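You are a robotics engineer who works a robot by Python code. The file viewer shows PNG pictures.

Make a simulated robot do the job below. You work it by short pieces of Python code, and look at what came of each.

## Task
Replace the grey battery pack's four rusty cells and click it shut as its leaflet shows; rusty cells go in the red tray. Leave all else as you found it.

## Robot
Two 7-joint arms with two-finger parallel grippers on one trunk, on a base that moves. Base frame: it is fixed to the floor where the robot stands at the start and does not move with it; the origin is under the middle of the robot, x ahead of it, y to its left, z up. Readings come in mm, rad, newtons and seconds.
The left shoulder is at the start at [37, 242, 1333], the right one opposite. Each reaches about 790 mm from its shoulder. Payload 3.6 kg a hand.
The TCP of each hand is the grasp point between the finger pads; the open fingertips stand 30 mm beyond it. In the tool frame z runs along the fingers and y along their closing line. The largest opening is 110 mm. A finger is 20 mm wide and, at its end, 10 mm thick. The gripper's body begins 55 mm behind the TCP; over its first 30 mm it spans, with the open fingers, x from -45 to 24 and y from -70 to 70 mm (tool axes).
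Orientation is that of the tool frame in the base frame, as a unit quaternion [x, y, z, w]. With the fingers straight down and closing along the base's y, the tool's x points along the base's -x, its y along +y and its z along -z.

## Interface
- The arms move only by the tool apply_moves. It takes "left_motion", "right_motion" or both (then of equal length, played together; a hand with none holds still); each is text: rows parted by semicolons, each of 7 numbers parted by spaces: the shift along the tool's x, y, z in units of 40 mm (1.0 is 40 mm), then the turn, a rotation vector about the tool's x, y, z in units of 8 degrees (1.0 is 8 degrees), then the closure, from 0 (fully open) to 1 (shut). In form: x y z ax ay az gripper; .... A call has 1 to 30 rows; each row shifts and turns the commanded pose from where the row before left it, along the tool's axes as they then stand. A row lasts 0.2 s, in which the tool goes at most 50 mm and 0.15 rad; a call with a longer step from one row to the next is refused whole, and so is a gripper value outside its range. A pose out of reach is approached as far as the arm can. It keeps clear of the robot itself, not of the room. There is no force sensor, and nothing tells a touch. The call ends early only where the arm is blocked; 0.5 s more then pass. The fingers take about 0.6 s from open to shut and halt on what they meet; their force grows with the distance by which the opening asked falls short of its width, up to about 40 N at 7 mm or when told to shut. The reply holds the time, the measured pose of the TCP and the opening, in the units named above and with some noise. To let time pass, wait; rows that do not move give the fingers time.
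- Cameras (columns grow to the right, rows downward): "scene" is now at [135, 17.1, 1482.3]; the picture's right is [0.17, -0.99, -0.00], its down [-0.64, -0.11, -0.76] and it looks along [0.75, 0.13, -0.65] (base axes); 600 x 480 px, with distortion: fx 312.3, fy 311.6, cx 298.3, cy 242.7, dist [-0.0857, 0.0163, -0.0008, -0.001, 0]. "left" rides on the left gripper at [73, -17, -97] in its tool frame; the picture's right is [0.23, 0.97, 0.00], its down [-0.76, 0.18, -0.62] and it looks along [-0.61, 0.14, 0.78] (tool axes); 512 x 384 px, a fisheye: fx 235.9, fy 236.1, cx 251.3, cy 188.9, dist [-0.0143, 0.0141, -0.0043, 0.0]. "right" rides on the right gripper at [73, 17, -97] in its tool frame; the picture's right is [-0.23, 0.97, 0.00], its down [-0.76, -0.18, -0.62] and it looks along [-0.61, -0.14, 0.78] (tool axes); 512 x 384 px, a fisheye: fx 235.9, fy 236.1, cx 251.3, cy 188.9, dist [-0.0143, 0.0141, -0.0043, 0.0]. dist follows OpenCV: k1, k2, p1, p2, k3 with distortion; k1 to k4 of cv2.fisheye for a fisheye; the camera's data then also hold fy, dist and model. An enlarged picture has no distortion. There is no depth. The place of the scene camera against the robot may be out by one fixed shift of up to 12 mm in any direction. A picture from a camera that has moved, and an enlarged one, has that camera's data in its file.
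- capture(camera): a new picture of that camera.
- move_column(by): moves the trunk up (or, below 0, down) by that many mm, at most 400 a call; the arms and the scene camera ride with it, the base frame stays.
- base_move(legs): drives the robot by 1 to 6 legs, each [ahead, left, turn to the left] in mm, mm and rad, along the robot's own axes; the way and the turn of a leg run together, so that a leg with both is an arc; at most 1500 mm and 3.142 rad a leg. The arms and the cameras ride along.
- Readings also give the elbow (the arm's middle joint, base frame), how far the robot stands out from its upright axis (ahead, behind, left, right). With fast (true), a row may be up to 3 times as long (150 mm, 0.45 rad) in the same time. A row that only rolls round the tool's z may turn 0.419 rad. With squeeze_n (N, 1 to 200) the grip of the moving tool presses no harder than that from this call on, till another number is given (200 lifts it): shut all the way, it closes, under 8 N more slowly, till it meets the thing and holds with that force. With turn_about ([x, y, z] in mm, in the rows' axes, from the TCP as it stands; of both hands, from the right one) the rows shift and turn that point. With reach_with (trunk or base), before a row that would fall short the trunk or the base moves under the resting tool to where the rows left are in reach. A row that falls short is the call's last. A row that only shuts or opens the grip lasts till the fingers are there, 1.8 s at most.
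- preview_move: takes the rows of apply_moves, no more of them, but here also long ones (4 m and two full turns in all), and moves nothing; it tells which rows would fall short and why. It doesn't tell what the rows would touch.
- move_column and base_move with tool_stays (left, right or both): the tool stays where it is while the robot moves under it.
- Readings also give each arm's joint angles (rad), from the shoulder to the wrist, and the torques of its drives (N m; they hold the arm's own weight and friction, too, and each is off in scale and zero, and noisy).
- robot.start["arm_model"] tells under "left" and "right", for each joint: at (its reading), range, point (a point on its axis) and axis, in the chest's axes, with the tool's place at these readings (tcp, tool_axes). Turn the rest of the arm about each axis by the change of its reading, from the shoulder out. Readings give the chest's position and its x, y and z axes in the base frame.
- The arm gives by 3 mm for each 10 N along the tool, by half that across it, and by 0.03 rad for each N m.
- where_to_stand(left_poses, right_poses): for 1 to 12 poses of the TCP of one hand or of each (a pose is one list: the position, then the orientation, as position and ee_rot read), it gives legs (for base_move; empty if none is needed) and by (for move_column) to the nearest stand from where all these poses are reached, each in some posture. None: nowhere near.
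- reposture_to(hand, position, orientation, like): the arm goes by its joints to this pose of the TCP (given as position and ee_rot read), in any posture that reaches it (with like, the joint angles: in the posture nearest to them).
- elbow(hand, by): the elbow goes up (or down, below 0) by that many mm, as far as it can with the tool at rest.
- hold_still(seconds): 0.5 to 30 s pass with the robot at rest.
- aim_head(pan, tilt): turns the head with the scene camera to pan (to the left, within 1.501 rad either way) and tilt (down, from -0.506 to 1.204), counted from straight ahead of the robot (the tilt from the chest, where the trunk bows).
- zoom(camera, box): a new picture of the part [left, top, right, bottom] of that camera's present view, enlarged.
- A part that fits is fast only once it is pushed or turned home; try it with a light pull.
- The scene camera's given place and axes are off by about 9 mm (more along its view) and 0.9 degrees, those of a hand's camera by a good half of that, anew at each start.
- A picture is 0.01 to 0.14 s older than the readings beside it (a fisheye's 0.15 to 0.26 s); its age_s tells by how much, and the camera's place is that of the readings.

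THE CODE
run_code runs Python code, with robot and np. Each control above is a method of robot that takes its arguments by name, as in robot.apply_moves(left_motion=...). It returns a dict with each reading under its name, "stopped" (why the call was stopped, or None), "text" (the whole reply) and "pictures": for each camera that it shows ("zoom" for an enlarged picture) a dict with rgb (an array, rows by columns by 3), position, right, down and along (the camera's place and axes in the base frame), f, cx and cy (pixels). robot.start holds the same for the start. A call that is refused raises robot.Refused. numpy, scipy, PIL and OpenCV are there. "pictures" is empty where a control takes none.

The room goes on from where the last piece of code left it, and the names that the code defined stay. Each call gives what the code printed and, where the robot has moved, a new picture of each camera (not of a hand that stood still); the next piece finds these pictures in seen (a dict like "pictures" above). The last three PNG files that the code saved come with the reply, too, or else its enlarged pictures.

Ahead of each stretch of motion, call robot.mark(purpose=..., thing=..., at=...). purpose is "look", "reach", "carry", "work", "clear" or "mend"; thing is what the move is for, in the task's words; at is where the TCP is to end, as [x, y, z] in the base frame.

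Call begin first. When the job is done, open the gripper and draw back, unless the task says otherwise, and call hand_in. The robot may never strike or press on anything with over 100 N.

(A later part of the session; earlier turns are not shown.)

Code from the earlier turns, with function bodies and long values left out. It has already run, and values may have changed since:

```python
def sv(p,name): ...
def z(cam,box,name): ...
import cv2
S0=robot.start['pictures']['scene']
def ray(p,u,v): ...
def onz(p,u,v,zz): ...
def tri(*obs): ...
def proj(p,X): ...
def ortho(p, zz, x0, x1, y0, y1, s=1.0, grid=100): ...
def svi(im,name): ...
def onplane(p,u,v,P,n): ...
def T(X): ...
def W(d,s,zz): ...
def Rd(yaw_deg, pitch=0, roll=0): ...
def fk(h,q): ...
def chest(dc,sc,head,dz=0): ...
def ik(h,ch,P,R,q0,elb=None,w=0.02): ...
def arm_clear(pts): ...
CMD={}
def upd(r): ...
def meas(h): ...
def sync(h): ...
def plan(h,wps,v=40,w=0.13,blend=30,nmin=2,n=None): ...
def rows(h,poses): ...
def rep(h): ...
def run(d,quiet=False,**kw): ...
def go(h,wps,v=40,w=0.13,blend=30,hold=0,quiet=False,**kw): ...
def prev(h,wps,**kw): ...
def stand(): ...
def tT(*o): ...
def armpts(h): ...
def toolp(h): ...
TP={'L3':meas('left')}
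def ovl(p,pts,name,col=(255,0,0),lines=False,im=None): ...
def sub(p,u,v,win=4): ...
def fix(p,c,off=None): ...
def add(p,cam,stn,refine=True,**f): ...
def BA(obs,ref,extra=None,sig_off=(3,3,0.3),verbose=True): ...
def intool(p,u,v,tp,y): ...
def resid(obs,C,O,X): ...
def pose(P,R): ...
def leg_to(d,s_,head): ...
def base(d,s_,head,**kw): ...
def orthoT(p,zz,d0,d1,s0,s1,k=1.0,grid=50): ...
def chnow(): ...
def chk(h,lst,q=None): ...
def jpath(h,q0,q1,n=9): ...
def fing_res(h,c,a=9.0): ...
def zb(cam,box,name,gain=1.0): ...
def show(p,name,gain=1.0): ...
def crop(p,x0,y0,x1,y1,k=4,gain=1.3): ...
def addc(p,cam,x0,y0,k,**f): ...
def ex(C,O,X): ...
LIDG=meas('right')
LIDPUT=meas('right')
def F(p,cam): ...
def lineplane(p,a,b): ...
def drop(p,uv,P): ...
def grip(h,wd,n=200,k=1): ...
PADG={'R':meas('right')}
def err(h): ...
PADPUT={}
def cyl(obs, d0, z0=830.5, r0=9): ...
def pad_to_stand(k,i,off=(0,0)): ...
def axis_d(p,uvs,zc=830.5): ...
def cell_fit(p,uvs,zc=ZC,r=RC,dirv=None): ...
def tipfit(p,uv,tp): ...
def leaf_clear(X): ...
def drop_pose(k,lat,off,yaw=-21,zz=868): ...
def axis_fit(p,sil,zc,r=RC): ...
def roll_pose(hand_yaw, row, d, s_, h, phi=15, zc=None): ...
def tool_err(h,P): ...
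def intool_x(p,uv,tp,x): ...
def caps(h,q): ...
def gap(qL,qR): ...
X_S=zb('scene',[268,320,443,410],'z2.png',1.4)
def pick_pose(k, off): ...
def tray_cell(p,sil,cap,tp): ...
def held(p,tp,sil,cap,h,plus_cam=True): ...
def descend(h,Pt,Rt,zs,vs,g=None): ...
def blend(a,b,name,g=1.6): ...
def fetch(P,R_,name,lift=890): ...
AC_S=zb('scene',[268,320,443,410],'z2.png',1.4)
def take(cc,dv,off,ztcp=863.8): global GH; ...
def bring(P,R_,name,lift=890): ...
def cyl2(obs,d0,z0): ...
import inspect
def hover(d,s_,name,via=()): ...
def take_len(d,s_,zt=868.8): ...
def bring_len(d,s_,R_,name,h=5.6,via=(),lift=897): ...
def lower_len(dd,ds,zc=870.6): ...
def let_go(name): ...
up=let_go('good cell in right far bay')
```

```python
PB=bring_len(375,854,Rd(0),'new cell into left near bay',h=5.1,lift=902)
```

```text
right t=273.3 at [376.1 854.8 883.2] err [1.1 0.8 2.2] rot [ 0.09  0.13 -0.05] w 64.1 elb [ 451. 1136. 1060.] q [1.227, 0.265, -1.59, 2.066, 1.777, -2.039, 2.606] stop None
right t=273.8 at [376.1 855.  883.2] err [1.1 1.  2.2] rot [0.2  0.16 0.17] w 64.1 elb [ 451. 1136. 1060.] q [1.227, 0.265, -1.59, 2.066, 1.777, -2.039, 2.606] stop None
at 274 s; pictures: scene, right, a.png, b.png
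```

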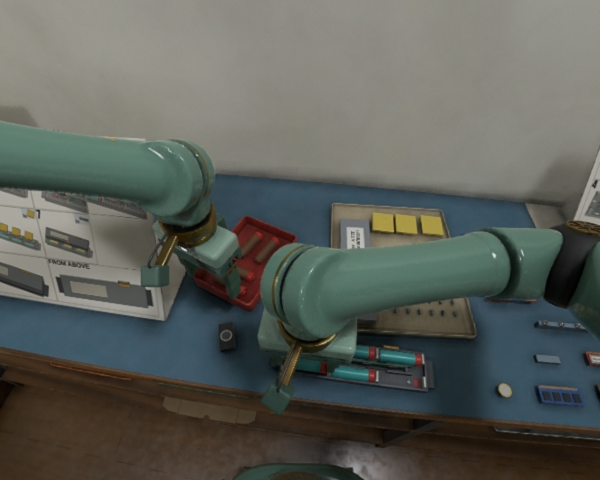

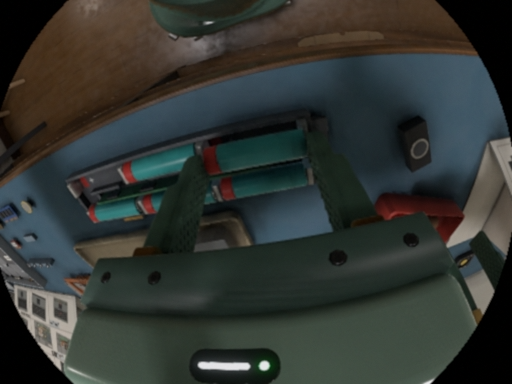

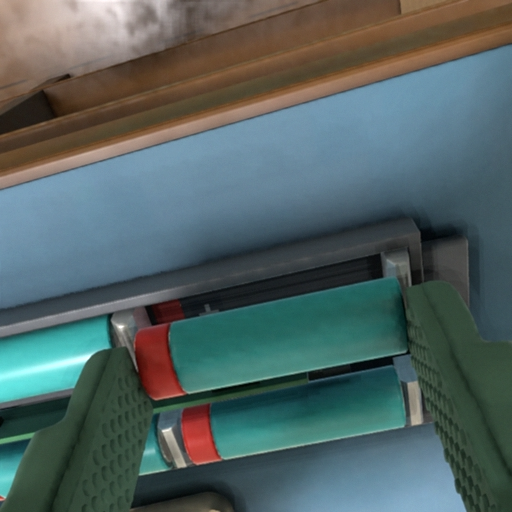

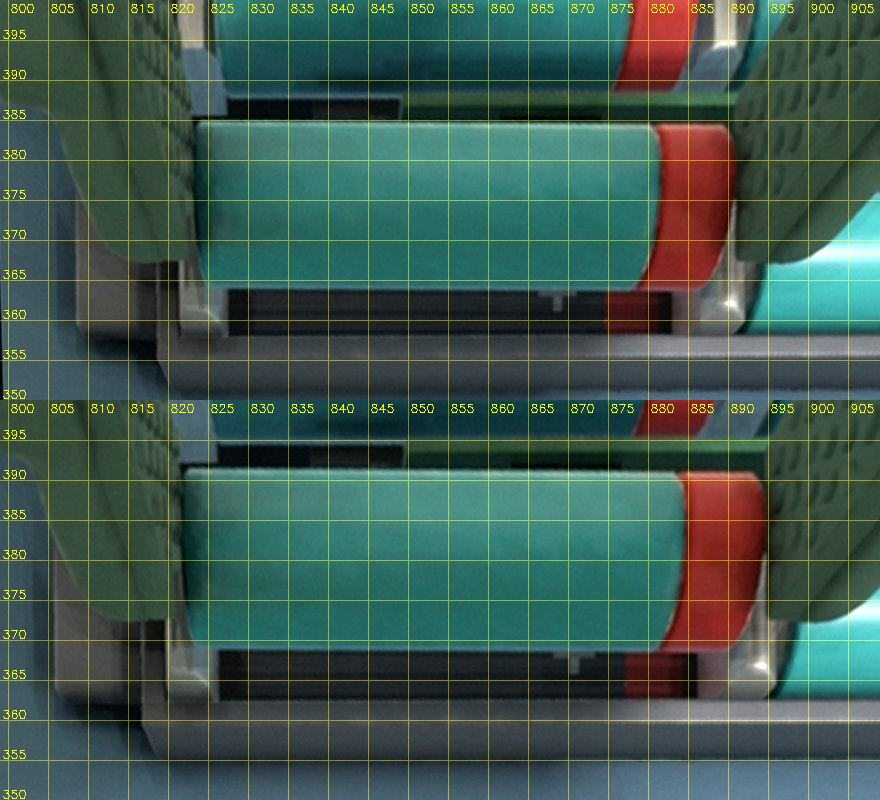

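```python
lower_len(-0.2,0.7,870.2)
```

```text
off at the posts [-0.7  0.8 -0. ]
right t=275.5 at [375.4 856.1 871.7] err [0.1 2.  1.5] rot [-0.13  0.09  0.17] w 64.1 elb [ 445. 1134. 1052.] q [1.203, 0.264, -1.599, 2.046, 1.745, -2.026, 2.583] stop None
off [-0.5  0.4 -0. ]
at 276 s; pictures: scene, right, a.png, b.png
```

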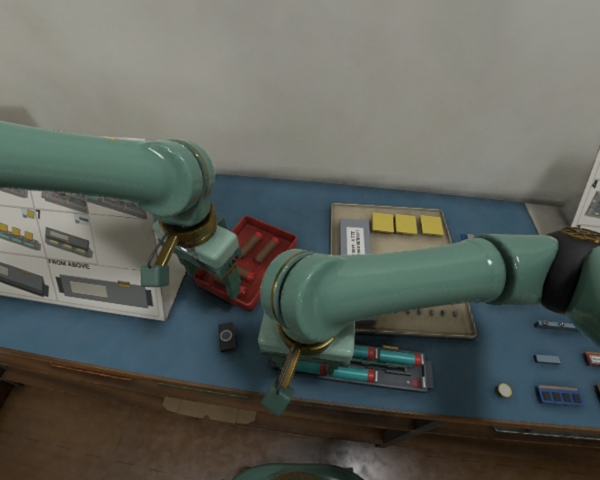

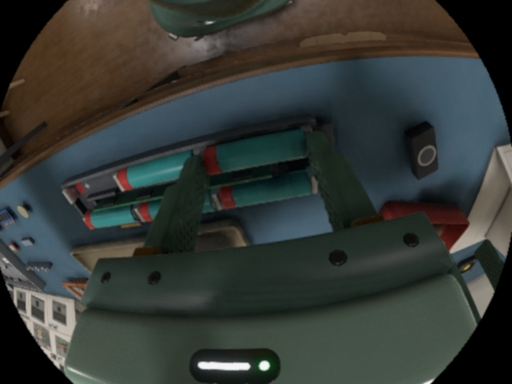

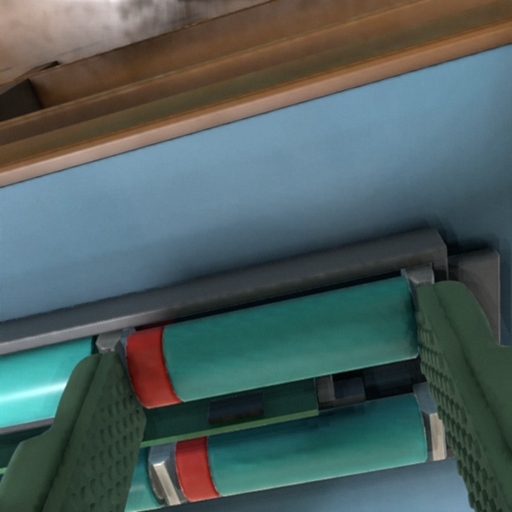

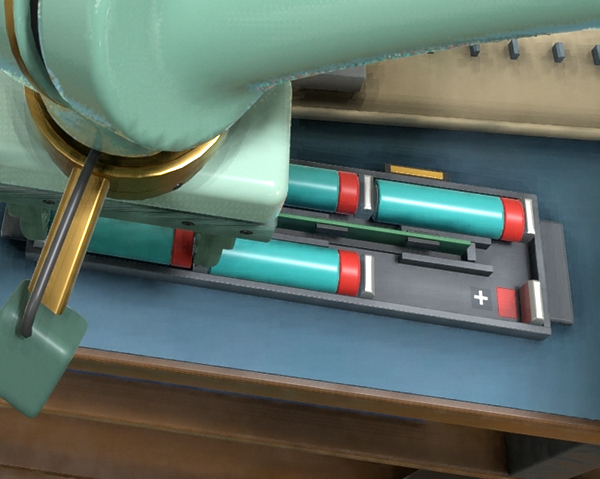

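```python
up=let_go('new cell in left near bay')
PH=hover(602,1084.8,'last new cell',via=[(up+[0,0,2],None,73)])
p2=zb('scene',[270,320,440,410],'c.png',1.6)
```

```text
right t=280.4 at [ 601.  1085.6  881.8] err [-1.   0.8  1.8] rot [-0.26  0.02  0.1 ] w 74.1 elb [ 395. 1286. 1058.] q [1.012, 0.75, -0.99, 1.641, 1.782, -2.053, -0.094] stop None
right t=280.9 at [ 600.7 1085.3  881.9] err [-1.3  0.5  1.9] rot [-0.32 -0.07  0.  ] w 74.1 elb [ 396. 1285. 1056.] q [1.011, 0.75, -0.99, 1.642, 1.78, -2.053, -0.091] stop None
at 281 s; pictures: scene, right, a.png, b.png, c.png
```

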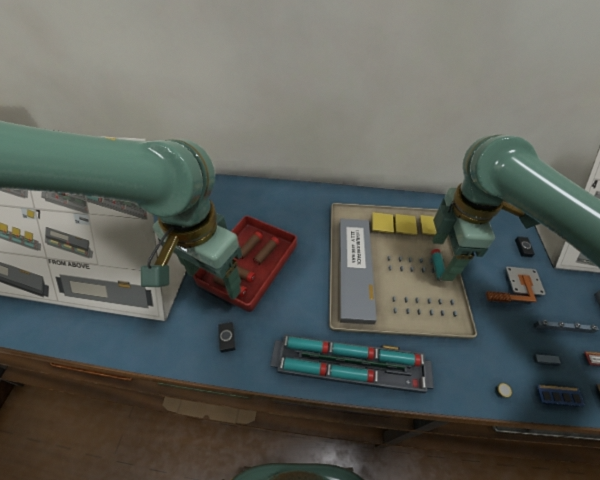

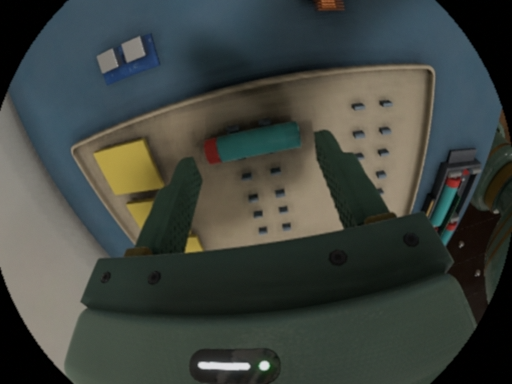

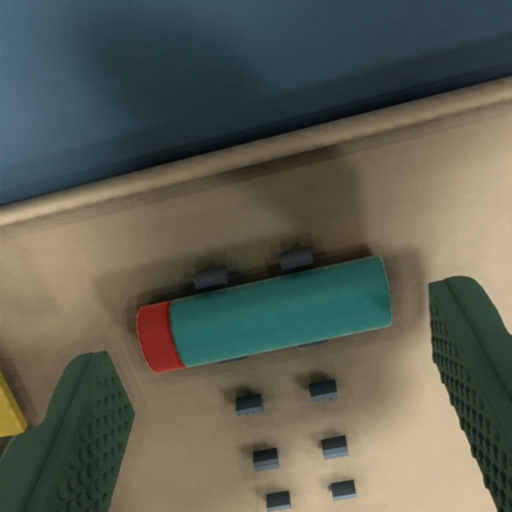

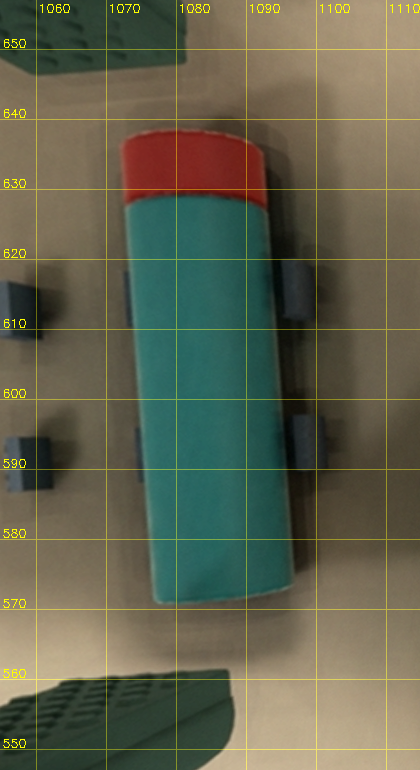

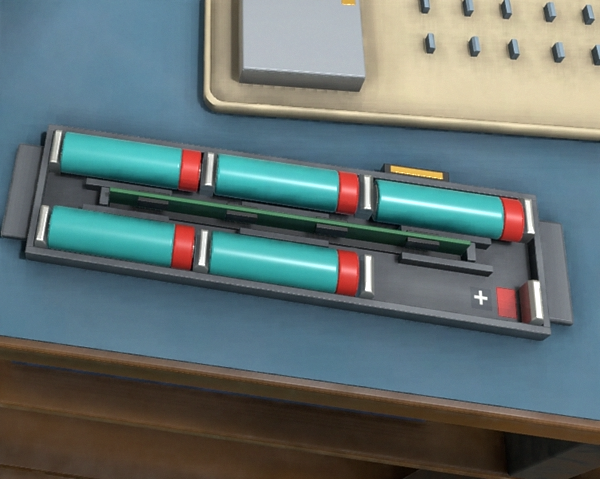

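```python
take_len(602.6,1085.0,868.6)
upd(robot.hold_still(seconds=0.5))
p=zb('right',[165,60,335,200],'a.png',1.5)
```

```text
right t=282.0 at [ 603.4 1086.   869.4] err [-0.1  1.5  2.4] rot [-0.26  0.02  0.  ] w 72.3 elb [ 392. 1282. 1052.] q [0.99, 0.737, -0.986, 1.614, 1.742, -2.023, -0.126] stop None
before closing [0.8 1.  0.8]
right t=282.8 at [ 603.3 1086.1  868.9] err [0.3 1.7 2.5] rot [-0.14 -0.45  0.  ] w 64.3 elb [ 393. 1284. 1051.] q [0.984, 0.74, -0.984, 1.621, 1.73, -2.014, -0.127] stop None
h 4.6 [0.7 1.1 0.3]
at 283 s; pictures: scene, right, a.png
```

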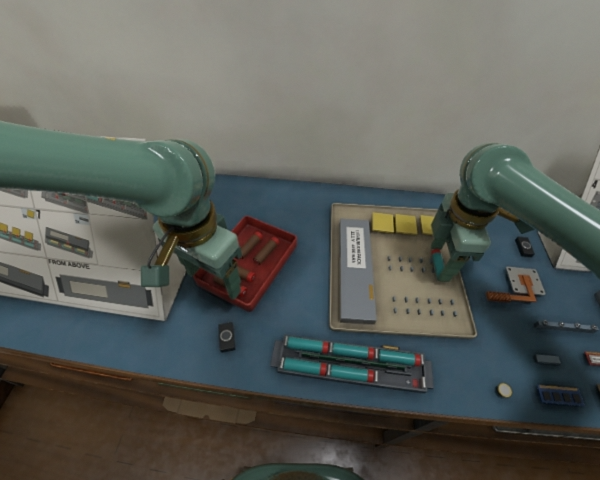

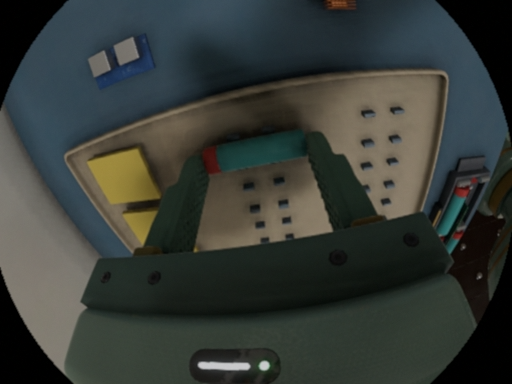

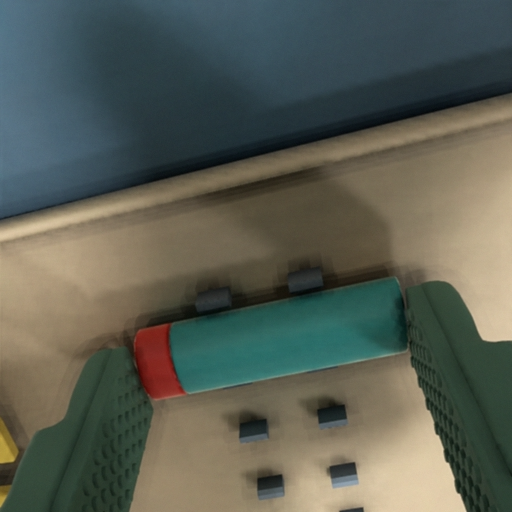

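```python
PB=bring_len(374.8,1001.3,Rd(0),'last new cell into right near bay',h=5.0,lift=902)
```

```text
right t=287.1 at [ 375.7 1002.3  881.6] err [0.9 1.  0.6] rot [-0.27  0.18  0.28] w 64.3 elb [ 393. 1289. 1056.] q [1.049, 0.778, -1.449, 2.409, 1.705, -2.063, 2.403] stop None
right t=287.6 at [ 375.8 1002.3  881.9] err [1.  1.  0.9] rot [-0.27  0.18  0.28] w 64.3 elb [ 393. 1289. 1056.] q [1.049, 0.78, -1.449, 2.409, 1.705, -2.063, 2.402] stop None
at 288 s; pictures: scene, right, a.png, b.png
```

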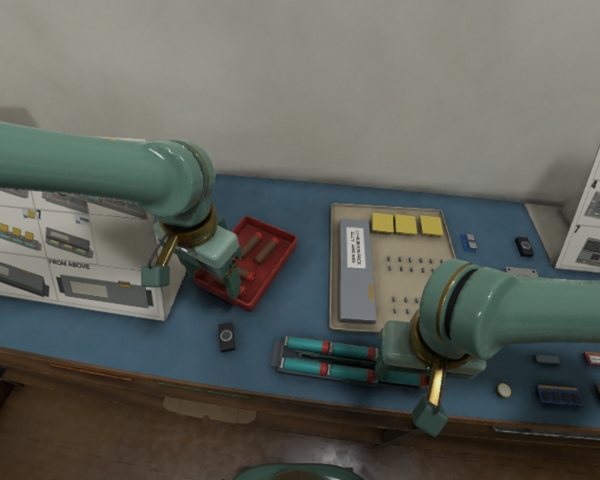

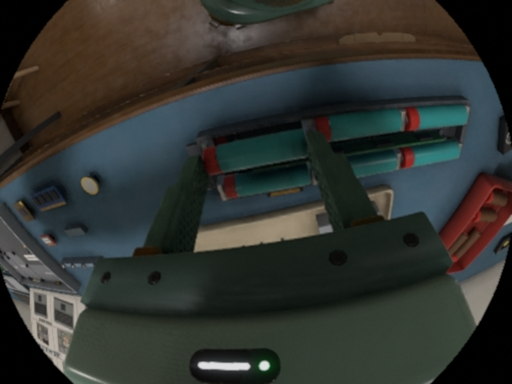

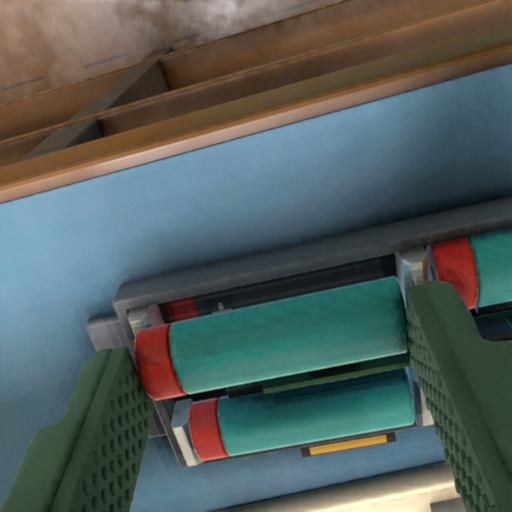

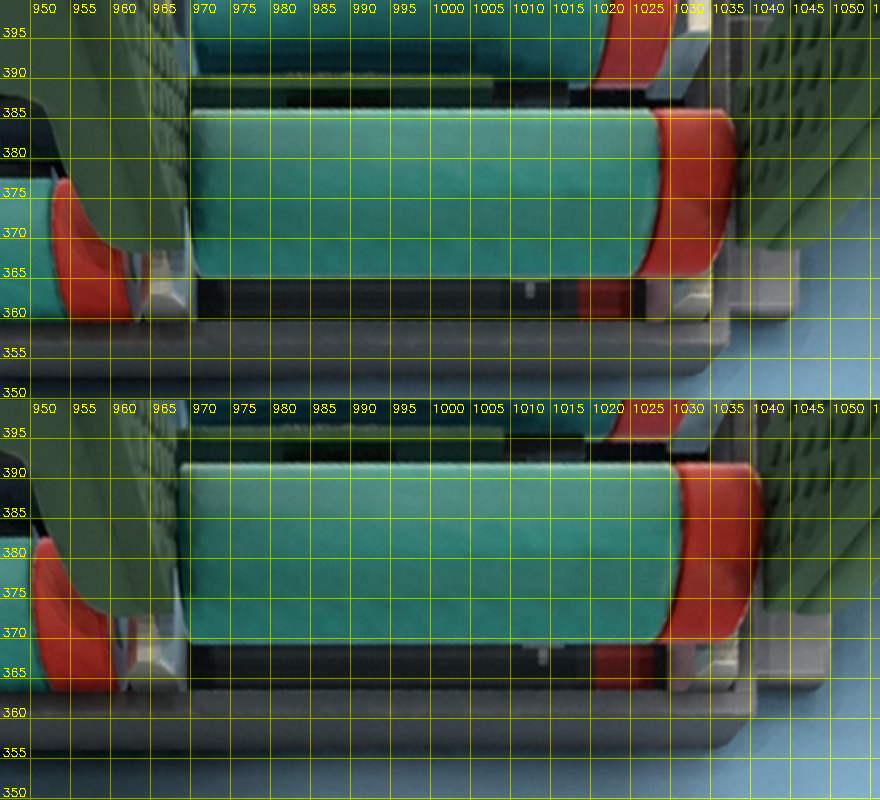

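```python
lower_len(-0.6,-1.3,870.4)
```

```text
off at the posts [-0.1 -0.4 -0. ]
right t=289.2 at [ 374.  1000.4  872.6] err [-0.2  0.1  2.2] rot [-0.27  0.18  0.28] w 64.3 elb [ 388. 1291. 1052.] q [1.019, 0.773, -1.454, 2.388, 1.662, -2.046, 2.379] stop None
off [-1.2 -0.6 -0. ]
at 290 s; pictures: scene, right, a.png, b.png
```

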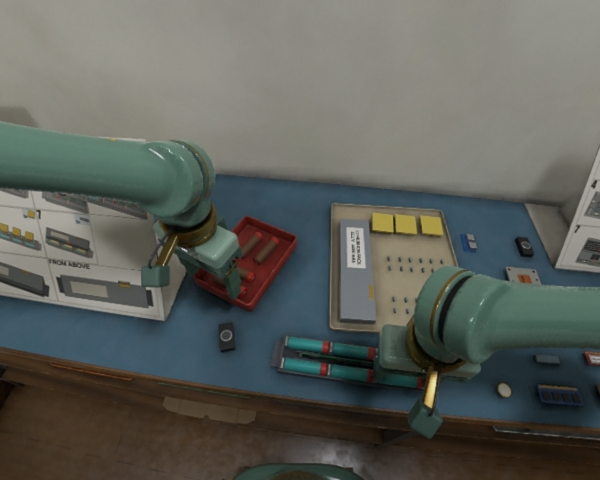

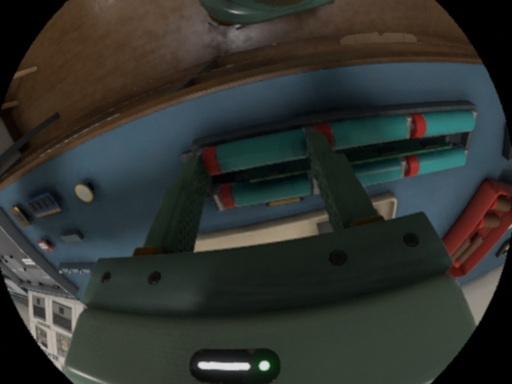

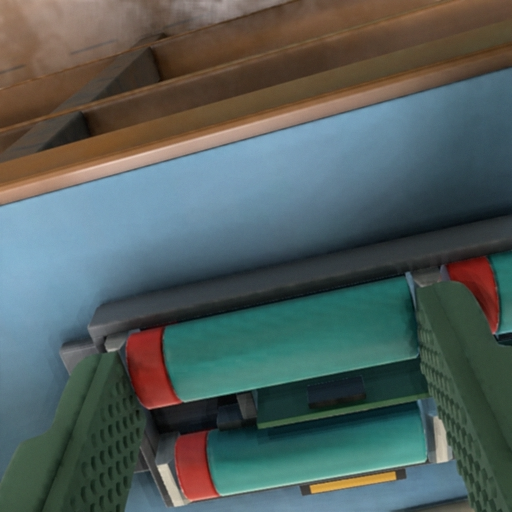

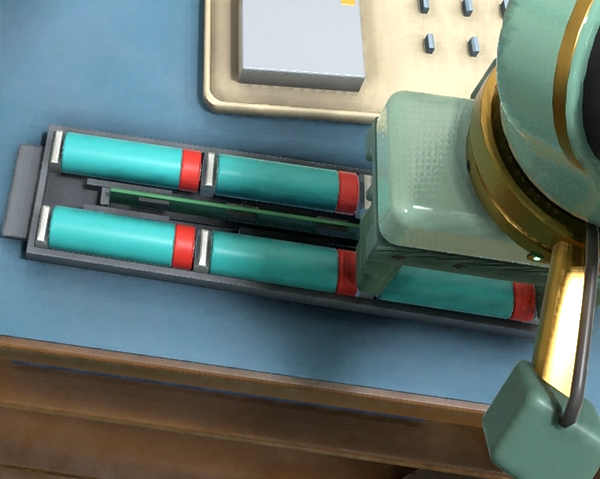

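```python
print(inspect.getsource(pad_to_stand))
print(PADPUT, PADG, LIDPUT, LIDG)
import os,glob
print(os.getcwd(), sorted([(os.path.basename(f),os.path.getsize(f)) for f in glob.glob('*.png')]))
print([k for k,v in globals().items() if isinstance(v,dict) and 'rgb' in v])
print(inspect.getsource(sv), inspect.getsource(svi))
```

```text
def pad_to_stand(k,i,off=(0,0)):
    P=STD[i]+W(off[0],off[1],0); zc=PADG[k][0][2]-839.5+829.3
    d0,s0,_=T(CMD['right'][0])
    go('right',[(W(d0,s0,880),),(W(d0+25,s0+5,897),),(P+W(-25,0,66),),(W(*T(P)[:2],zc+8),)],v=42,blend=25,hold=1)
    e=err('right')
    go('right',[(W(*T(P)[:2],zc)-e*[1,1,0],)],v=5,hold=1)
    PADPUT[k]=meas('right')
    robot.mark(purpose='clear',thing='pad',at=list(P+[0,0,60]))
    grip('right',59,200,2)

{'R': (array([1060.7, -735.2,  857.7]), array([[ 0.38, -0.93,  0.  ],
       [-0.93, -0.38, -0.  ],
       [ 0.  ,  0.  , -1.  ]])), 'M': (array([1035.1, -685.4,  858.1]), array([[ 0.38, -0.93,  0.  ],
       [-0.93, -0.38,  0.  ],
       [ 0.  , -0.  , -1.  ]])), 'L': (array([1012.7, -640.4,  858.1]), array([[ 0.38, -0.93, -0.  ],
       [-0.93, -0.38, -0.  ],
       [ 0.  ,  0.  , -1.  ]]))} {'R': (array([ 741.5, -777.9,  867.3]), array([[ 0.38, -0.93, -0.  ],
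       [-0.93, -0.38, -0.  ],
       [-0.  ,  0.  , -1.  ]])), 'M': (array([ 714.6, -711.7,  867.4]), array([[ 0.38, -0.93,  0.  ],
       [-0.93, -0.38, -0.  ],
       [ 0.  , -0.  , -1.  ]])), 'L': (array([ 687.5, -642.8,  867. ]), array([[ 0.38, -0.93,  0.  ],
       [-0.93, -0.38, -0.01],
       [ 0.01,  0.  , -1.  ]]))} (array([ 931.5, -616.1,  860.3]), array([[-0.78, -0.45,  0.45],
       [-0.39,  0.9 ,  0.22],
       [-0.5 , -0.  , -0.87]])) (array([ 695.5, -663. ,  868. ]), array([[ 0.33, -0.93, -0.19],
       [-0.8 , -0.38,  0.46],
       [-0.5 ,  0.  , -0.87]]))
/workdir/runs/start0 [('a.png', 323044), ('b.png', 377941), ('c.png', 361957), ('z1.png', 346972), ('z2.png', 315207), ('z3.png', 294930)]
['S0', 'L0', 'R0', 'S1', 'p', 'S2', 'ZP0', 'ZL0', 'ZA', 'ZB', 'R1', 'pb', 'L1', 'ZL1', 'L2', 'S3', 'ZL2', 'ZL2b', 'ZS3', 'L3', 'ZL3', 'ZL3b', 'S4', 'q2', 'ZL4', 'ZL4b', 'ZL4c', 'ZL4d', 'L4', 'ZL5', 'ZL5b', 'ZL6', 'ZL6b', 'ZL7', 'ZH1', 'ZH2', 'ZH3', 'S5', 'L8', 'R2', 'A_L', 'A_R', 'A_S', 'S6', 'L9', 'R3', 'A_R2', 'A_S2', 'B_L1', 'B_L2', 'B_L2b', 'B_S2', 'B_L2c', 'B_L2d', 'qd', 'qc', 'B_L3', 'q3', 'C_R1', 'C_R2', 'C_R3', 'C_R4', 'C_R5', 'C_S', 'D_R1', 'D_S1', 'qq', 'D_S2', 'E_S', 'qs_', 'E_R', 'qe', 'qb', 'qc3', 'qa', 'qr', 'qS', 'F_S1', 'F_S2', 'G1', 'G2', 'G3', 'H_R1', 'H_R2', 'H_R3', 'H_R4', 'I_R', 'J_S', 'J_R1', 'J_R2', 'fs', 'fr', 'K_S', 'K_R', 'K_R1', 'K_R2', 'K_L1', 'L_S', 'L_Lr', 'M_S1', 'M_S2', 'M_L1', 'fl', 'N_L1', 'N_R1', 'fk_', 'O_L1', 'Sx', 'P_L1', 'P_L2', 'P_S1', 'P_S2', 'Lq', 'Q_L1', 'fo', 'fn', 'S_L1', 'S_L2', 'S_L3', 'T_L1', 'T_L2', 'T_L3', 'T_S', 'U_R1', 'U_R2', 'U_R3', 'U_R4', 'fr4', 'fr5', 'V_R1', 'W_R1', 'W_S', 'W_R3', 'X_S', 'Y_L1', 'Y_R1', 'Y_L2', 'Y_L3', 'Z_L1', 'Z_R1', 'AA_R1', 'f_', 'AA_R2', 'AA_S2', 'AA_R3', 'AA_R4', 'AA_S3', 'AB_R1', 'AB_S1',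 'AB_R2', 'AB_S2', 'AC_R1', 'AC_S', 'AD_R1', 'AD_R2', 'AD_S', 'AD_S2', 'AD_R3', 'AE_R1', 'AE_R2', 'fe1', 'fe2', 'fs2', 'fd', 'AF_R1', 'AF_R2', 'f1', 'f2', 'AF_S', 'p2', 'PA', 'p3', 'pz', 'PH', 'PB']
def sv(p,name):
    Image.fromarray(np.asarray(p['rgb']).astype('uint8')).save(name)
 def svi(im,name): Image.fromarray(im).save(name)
at 290 s; pictures: none, as the robot has not moved
```

```python
def sheet(names,fn,cols=3,wd=420):
    ims=[]
    for n in names:
        im=np.asarray(globals()[n]['rgb']).astype('uint8'); im=cv2.resize(im,(wd,int(wd*0.8)),interpolation=cv2.INTER_AREA).copy()
        cv2.putText(im,n,(5,20),0,0.7,(255,255,0),2); ims.append(im)
    while len(ims)%cols: ims.append(np.zeros_like(ims[0]))
    svi(np.vstack([np.hstack(ims[i:i+cols]) for i in range(0,len(ims),cols)]),fn)
sheet(['S0','S1','S2','ZP0','ZL0','ZA','ZB','ZH1','ZH2'],'a.png')
```

```text
at 290 s; pictures: a.png
```

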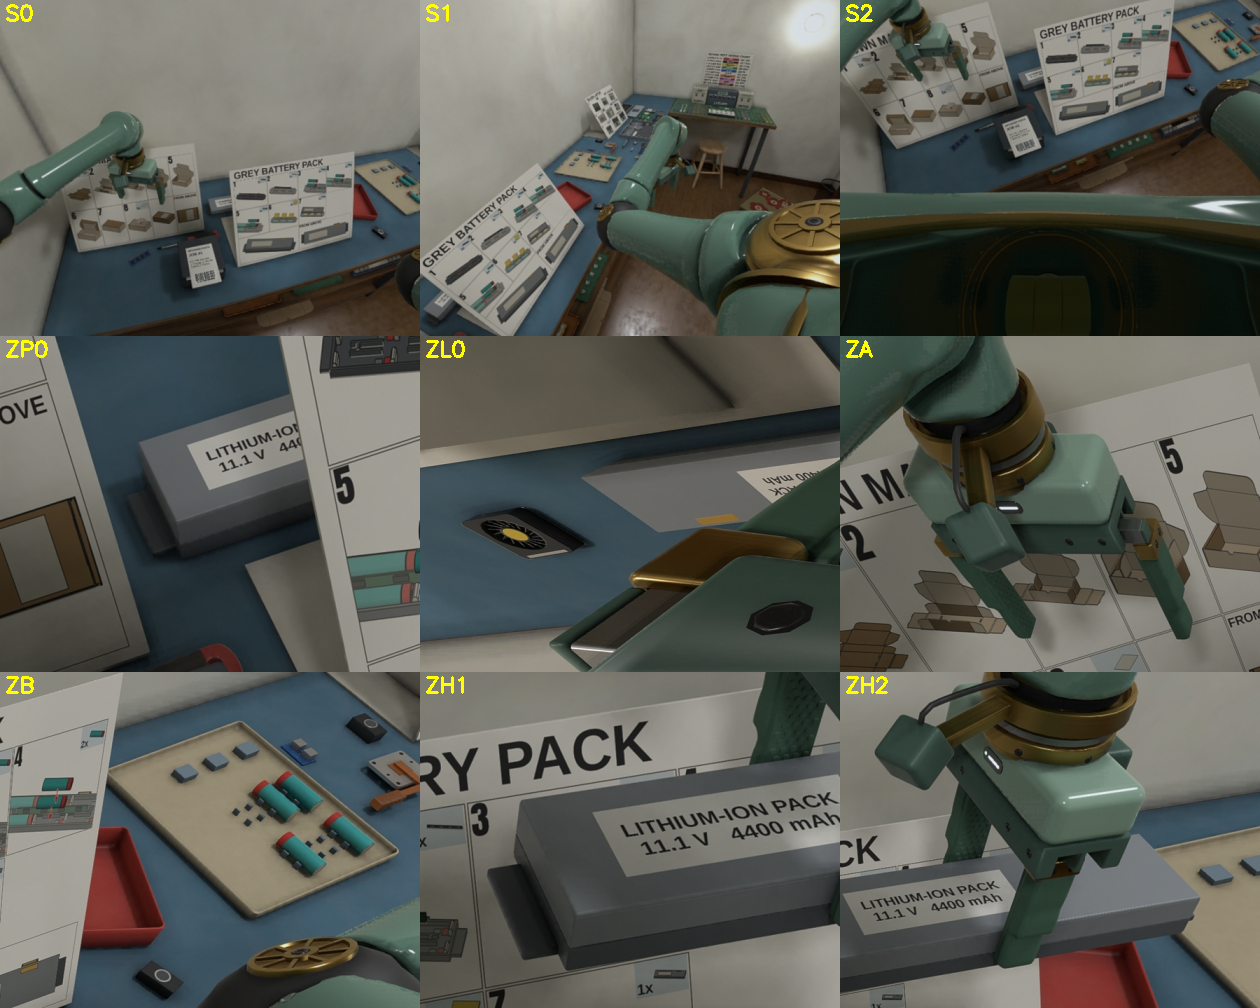

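```python
zb('scene',[0,195,130,300],'a.png',1.3)
zb('scene',[30,230,170,330],'b.png',1.3)
im=np.asarray(S0['rgb'])[205:385,315:520].astype('uint8'); svi(cv2.resize(im,None,fx=5,fy=5,interpolation=cv2.INTER_CUBIC),'c.png')
```

```text
at 290 s; pictures: a.png, b.png, c.png
```

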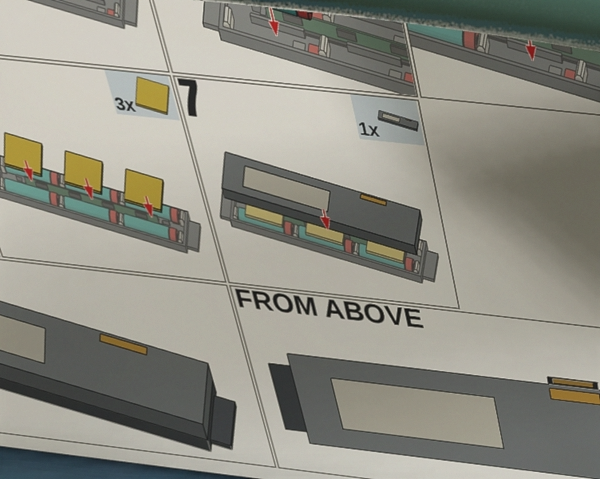

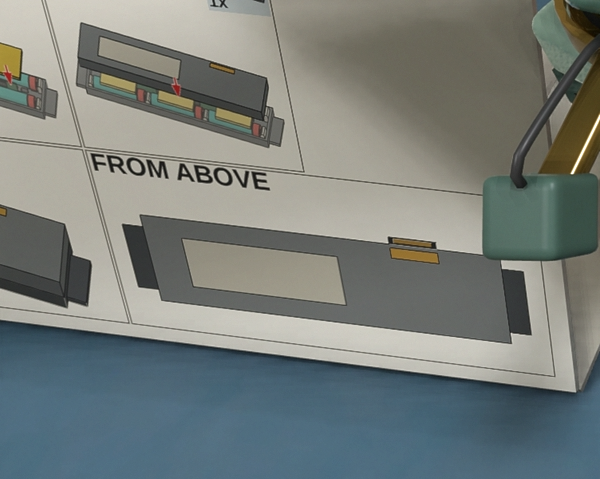

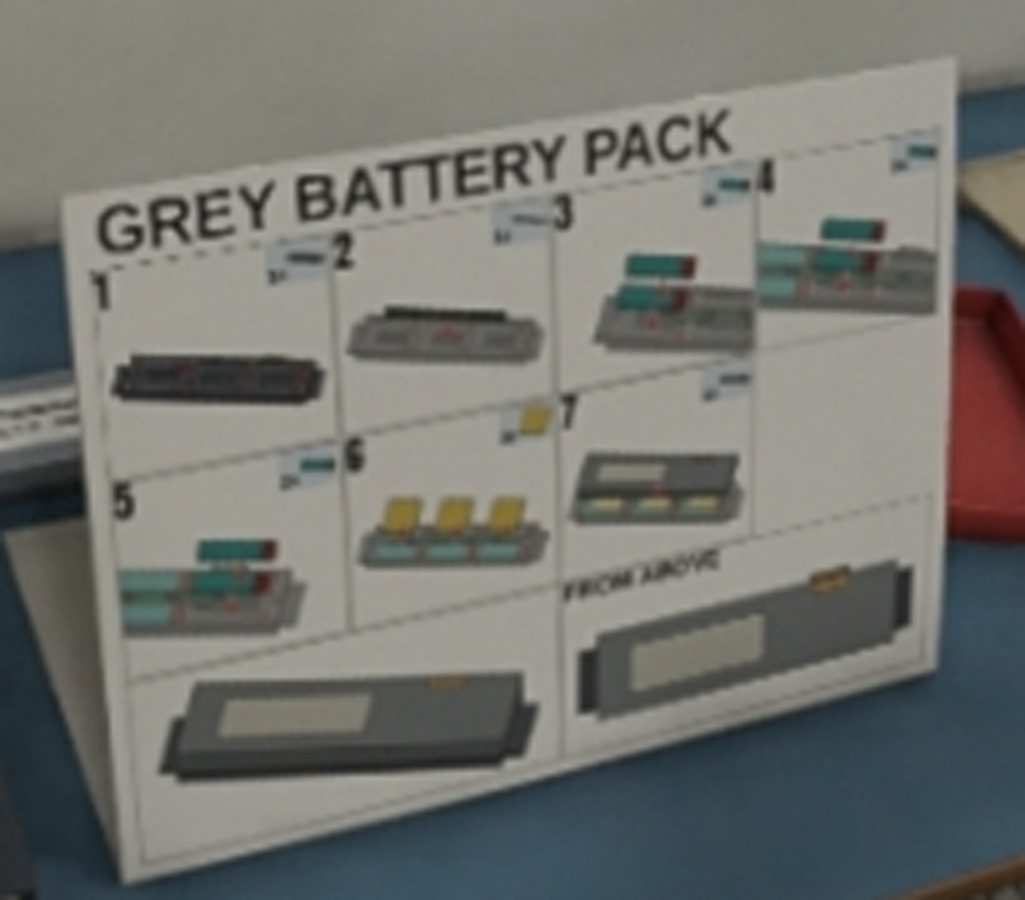

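```python
up=let_go('last new cell in right near bay')
R90=Rd(90)
def hover_pad(k,via=()):
    P=PADPUT[k][0]; d,s_,_=T(P)
    robot.mark(purpose='reach',thing='yellow pad',at=list(P))
    go('right',list(via)+[(W(d-12,s_,895),R90,61),(W(d,s_,870),)],v=38,w=0.14,blend=16,hold=1)
    upd(robot.hold_still(seconds=0.5)); rep('right'); TP['F']=meas('right')
    p=zb('right',[165,60,335,200],'a.png',1.3)
    im=orthoT(F(p,'right'),832.3,d-40,d+40,s_-40,s_+40,k=8,grid=5)
    svi(np.clip(im*1.3,0,255).astype('uint8'),'b.png')
    return p
PH=hover_pad('L',via=[(up,None,71)])
p2=zb('scene',[270,320,440,410],'c.png',1.6)
```

```text
right t=294.6 at [695.7 977.1 871.2] err [0.  1.5 1.2] rot [-0.19  0.13  0.13] w 60.7 elb [ 456. 1136. 1072.] q [1.21, 0.258, -1.0, 0.937, 1.58, -1.957, -0.262] stop None
right t=295.1 at [696.  976.8 871.4] err [0.4 1.2 1.4] rot [-0.1   0.06  0.13] w 60.7 elb [ 456. 1136. 1072.] q [1.21, 0.258, -1.002, 0.939, 1.58, -1.957, -0.262] stop None
at 295 s; pictures: scene, right, a.png, b.png, c.png
```

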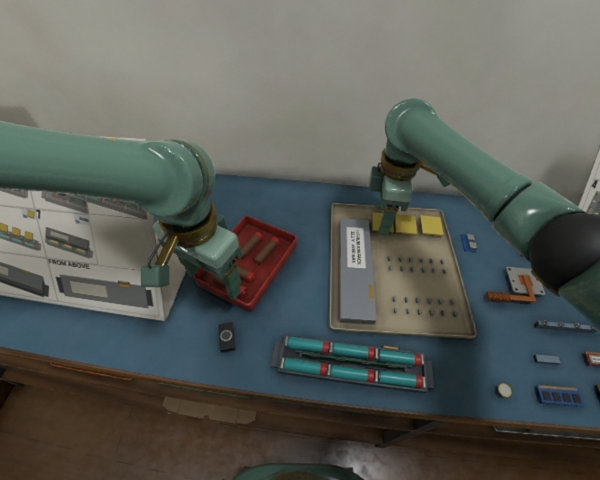

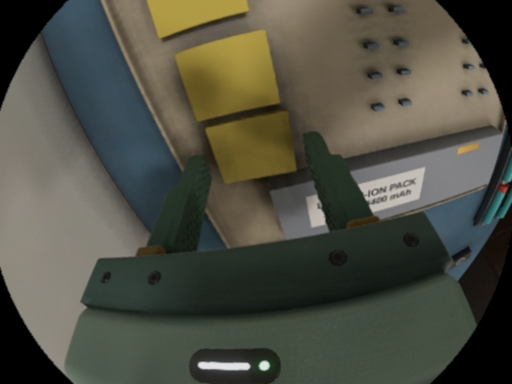

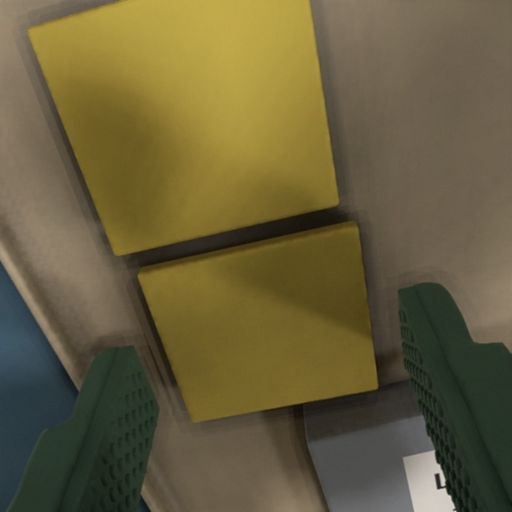

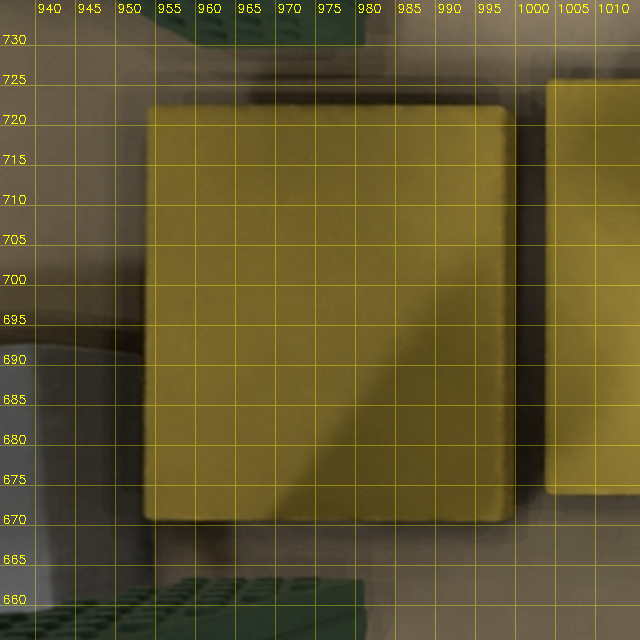

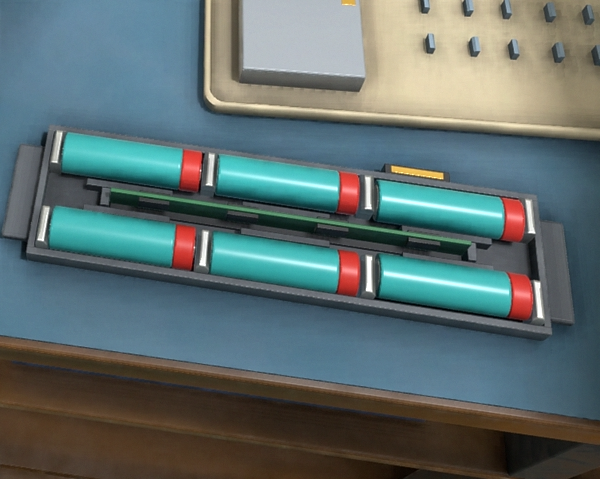

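```python
sheet(['T_S','W_S','X_S','AA_S2','AA_S3','AB_S1','AB_S2','AC_S','AD_S','AD_S2','AF_S','p2'],'a.png',cols=3,wd=420)
zl=zb('scene',[270,322,370,402],'b.png',1.6); zr=zb('scene',[340,328,440,408],'c.png',1.6)
```

```text
at 295 s; pictures: a.png, b.png, c.png
```

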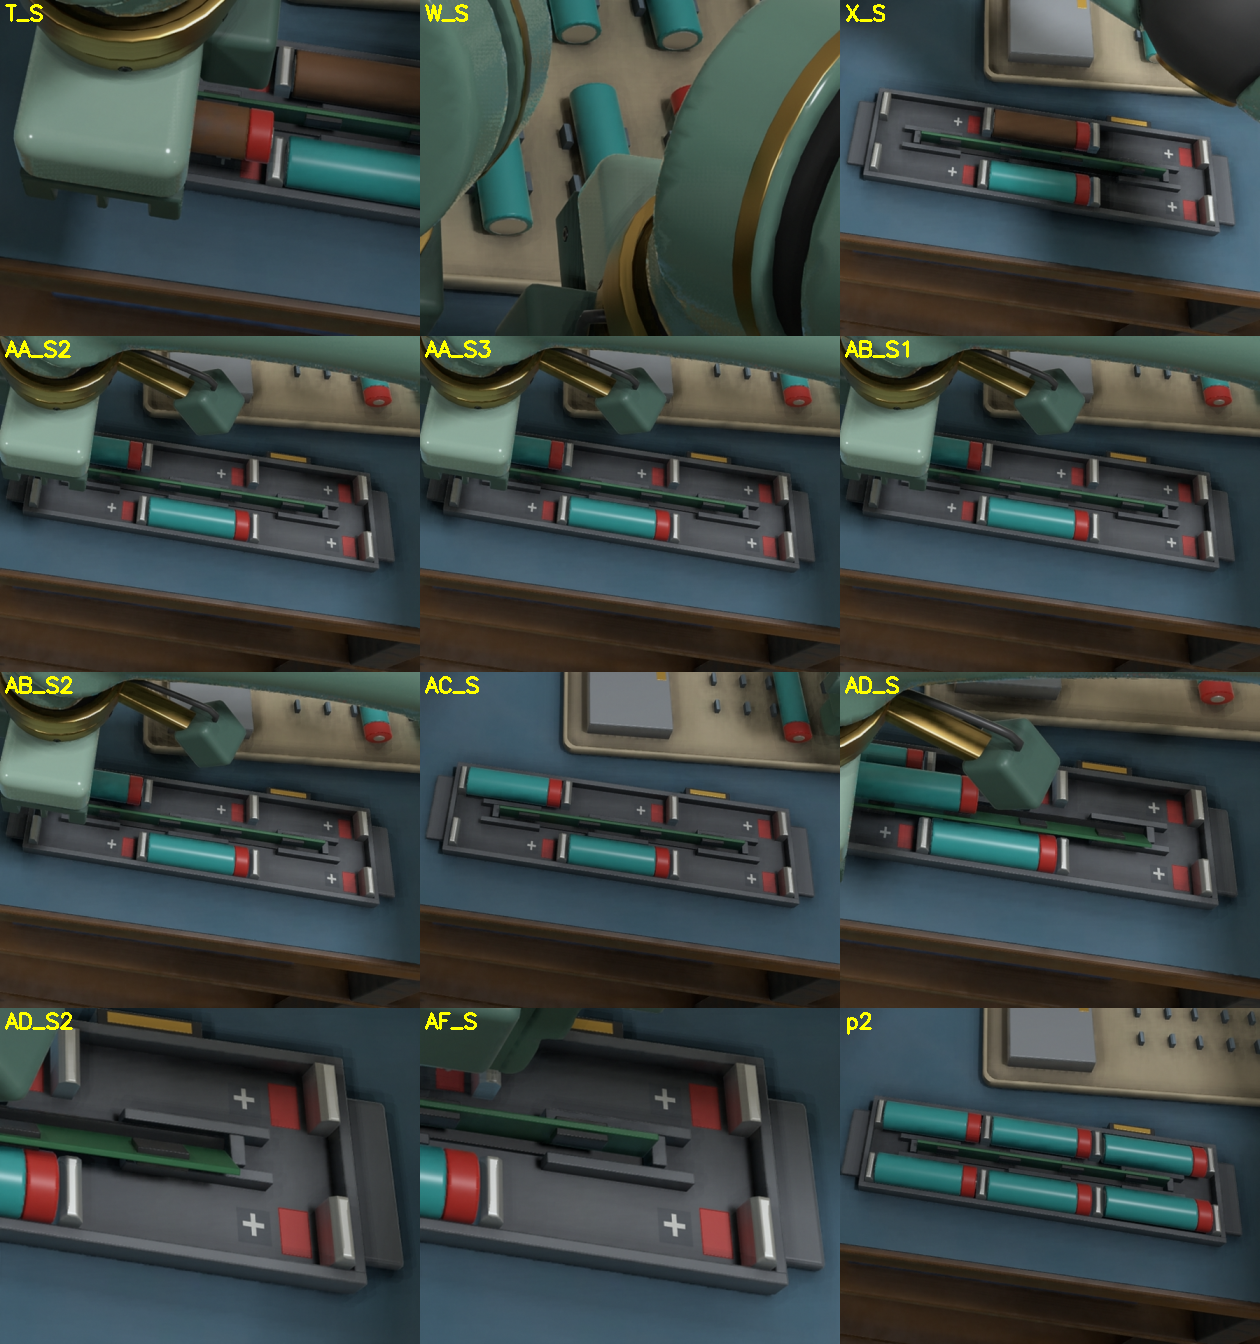

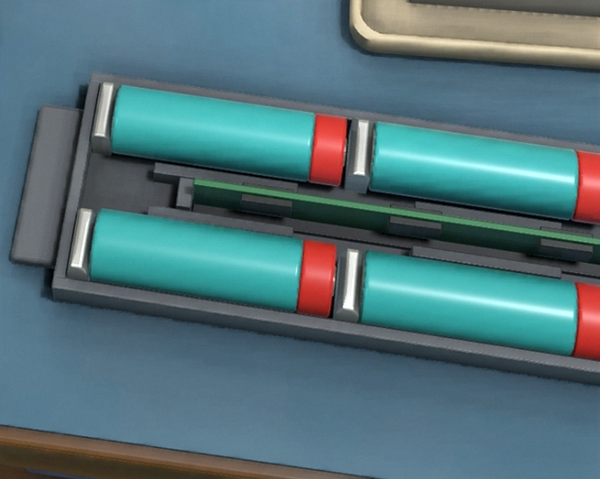

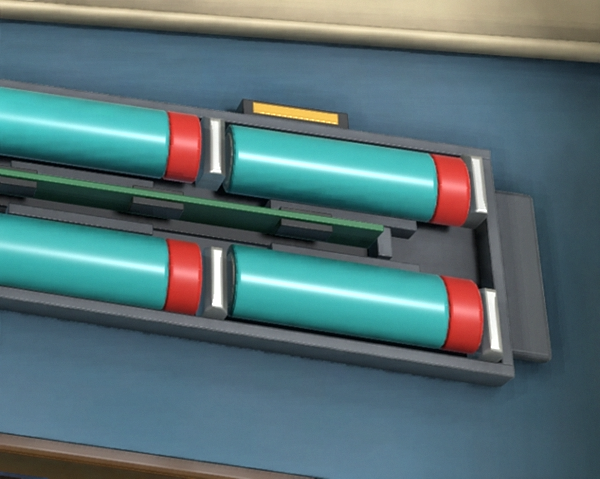

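```python
a=orthoT(F(AC_S,'scene'),840,355,430,800,1055,k=5,grid=10); b=orthoT(F(p2,'scene'),840,355,430,800,1055,k=5,grid=10); c=orthoT(F(X_S,'scene'),840,355,430,800,1055,k=5,grid=10)
svi(np.clip(np.vstack([c,a,b])*1.6,0,255).astype('uint8'),'a.png')
```

```text
at 295 s; pictures: a.png
```

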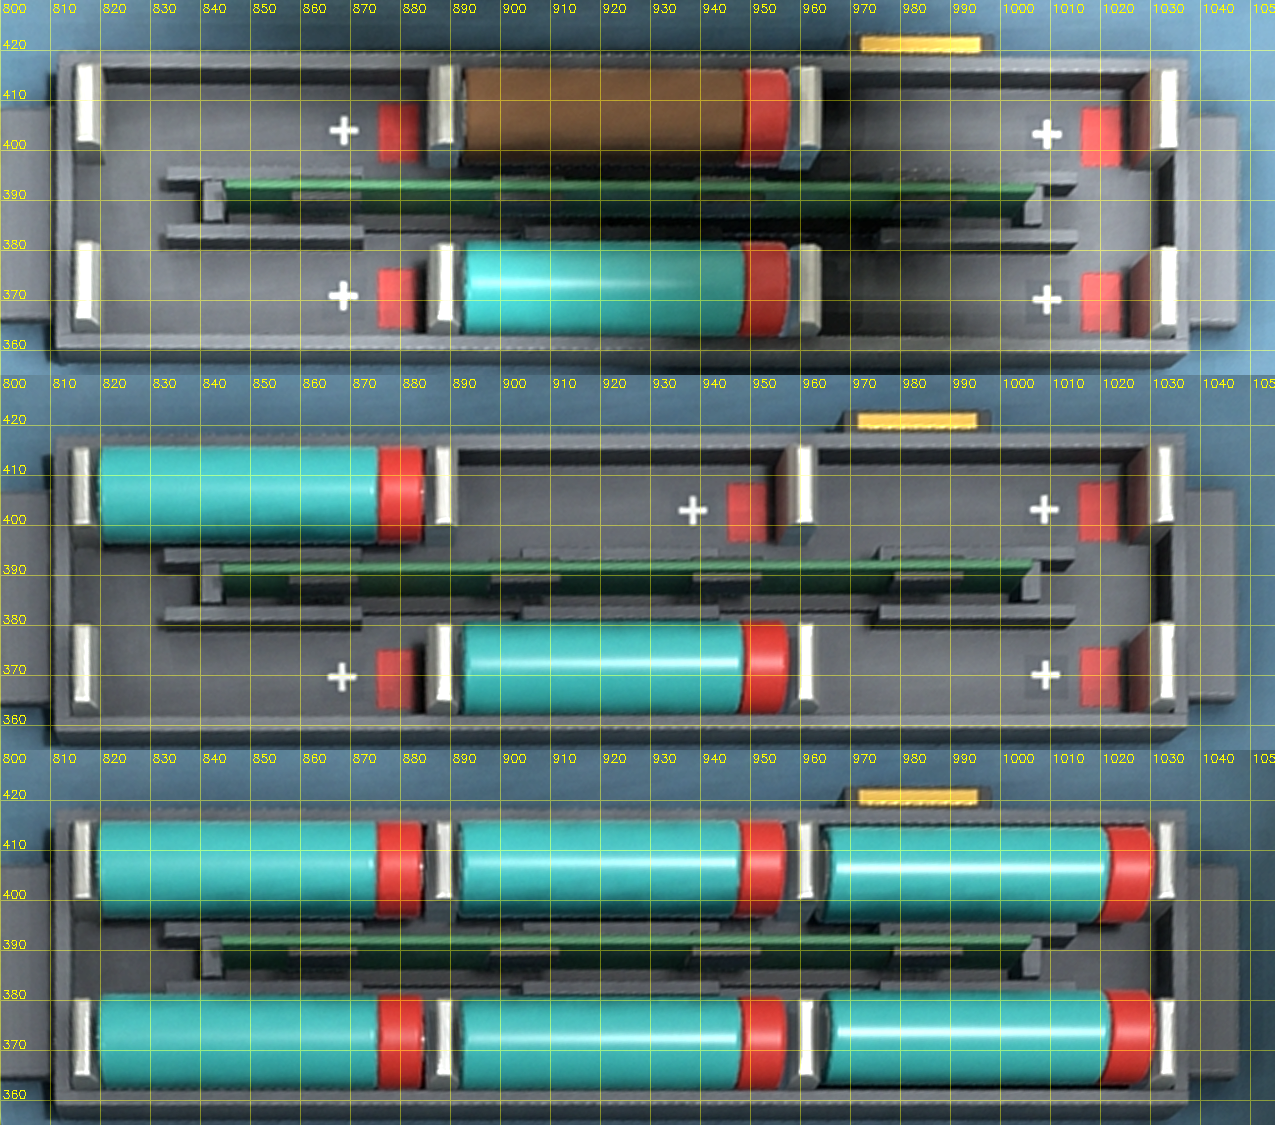

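```python
def take_pad(d,s_,zt=858.6):
    Pq=W(d,s_,zt); pr,Rr_,g=CMD['right']; te=meas('right')[0]-Pq
    Pc=pr-te*[0.8,0.8,0]; Pc[2]=zt-2.0
    go('right',[(Pc,None,59)],v=8,hold=1,quiet=True)
    te=meas('right')[0]-Pq; print('before closing',T(te).round(1))
    run({'right':[(Pc,Rr_,0.)]},squeeze_n=10)
    TP['G']=meas('right'); print(T(TP['G'][0]-Pq).round(1))
    upd(robot.hold_still(seconds=0.5))
    return zb('right',[165,60,335,200],'a.png',1.3)
PG=take_pad(696.3,976.3)
```

```text
before closing [ 0.6 -1.9 -0.8]
right t=297.5 at [697.7 976.6 858.4] err [1.8 1.5 1.8] rot [-0.29  0.19 -0.03] w 50.4 elb [ 456. 1130. 1066.] q [1.197, 0.241, -1.004, 0.895, 1.546, -1.913, -0.302] stop None
[ 1.4  0.3 -0.2]
at 298 s; pictures: scene, right, a.png
```

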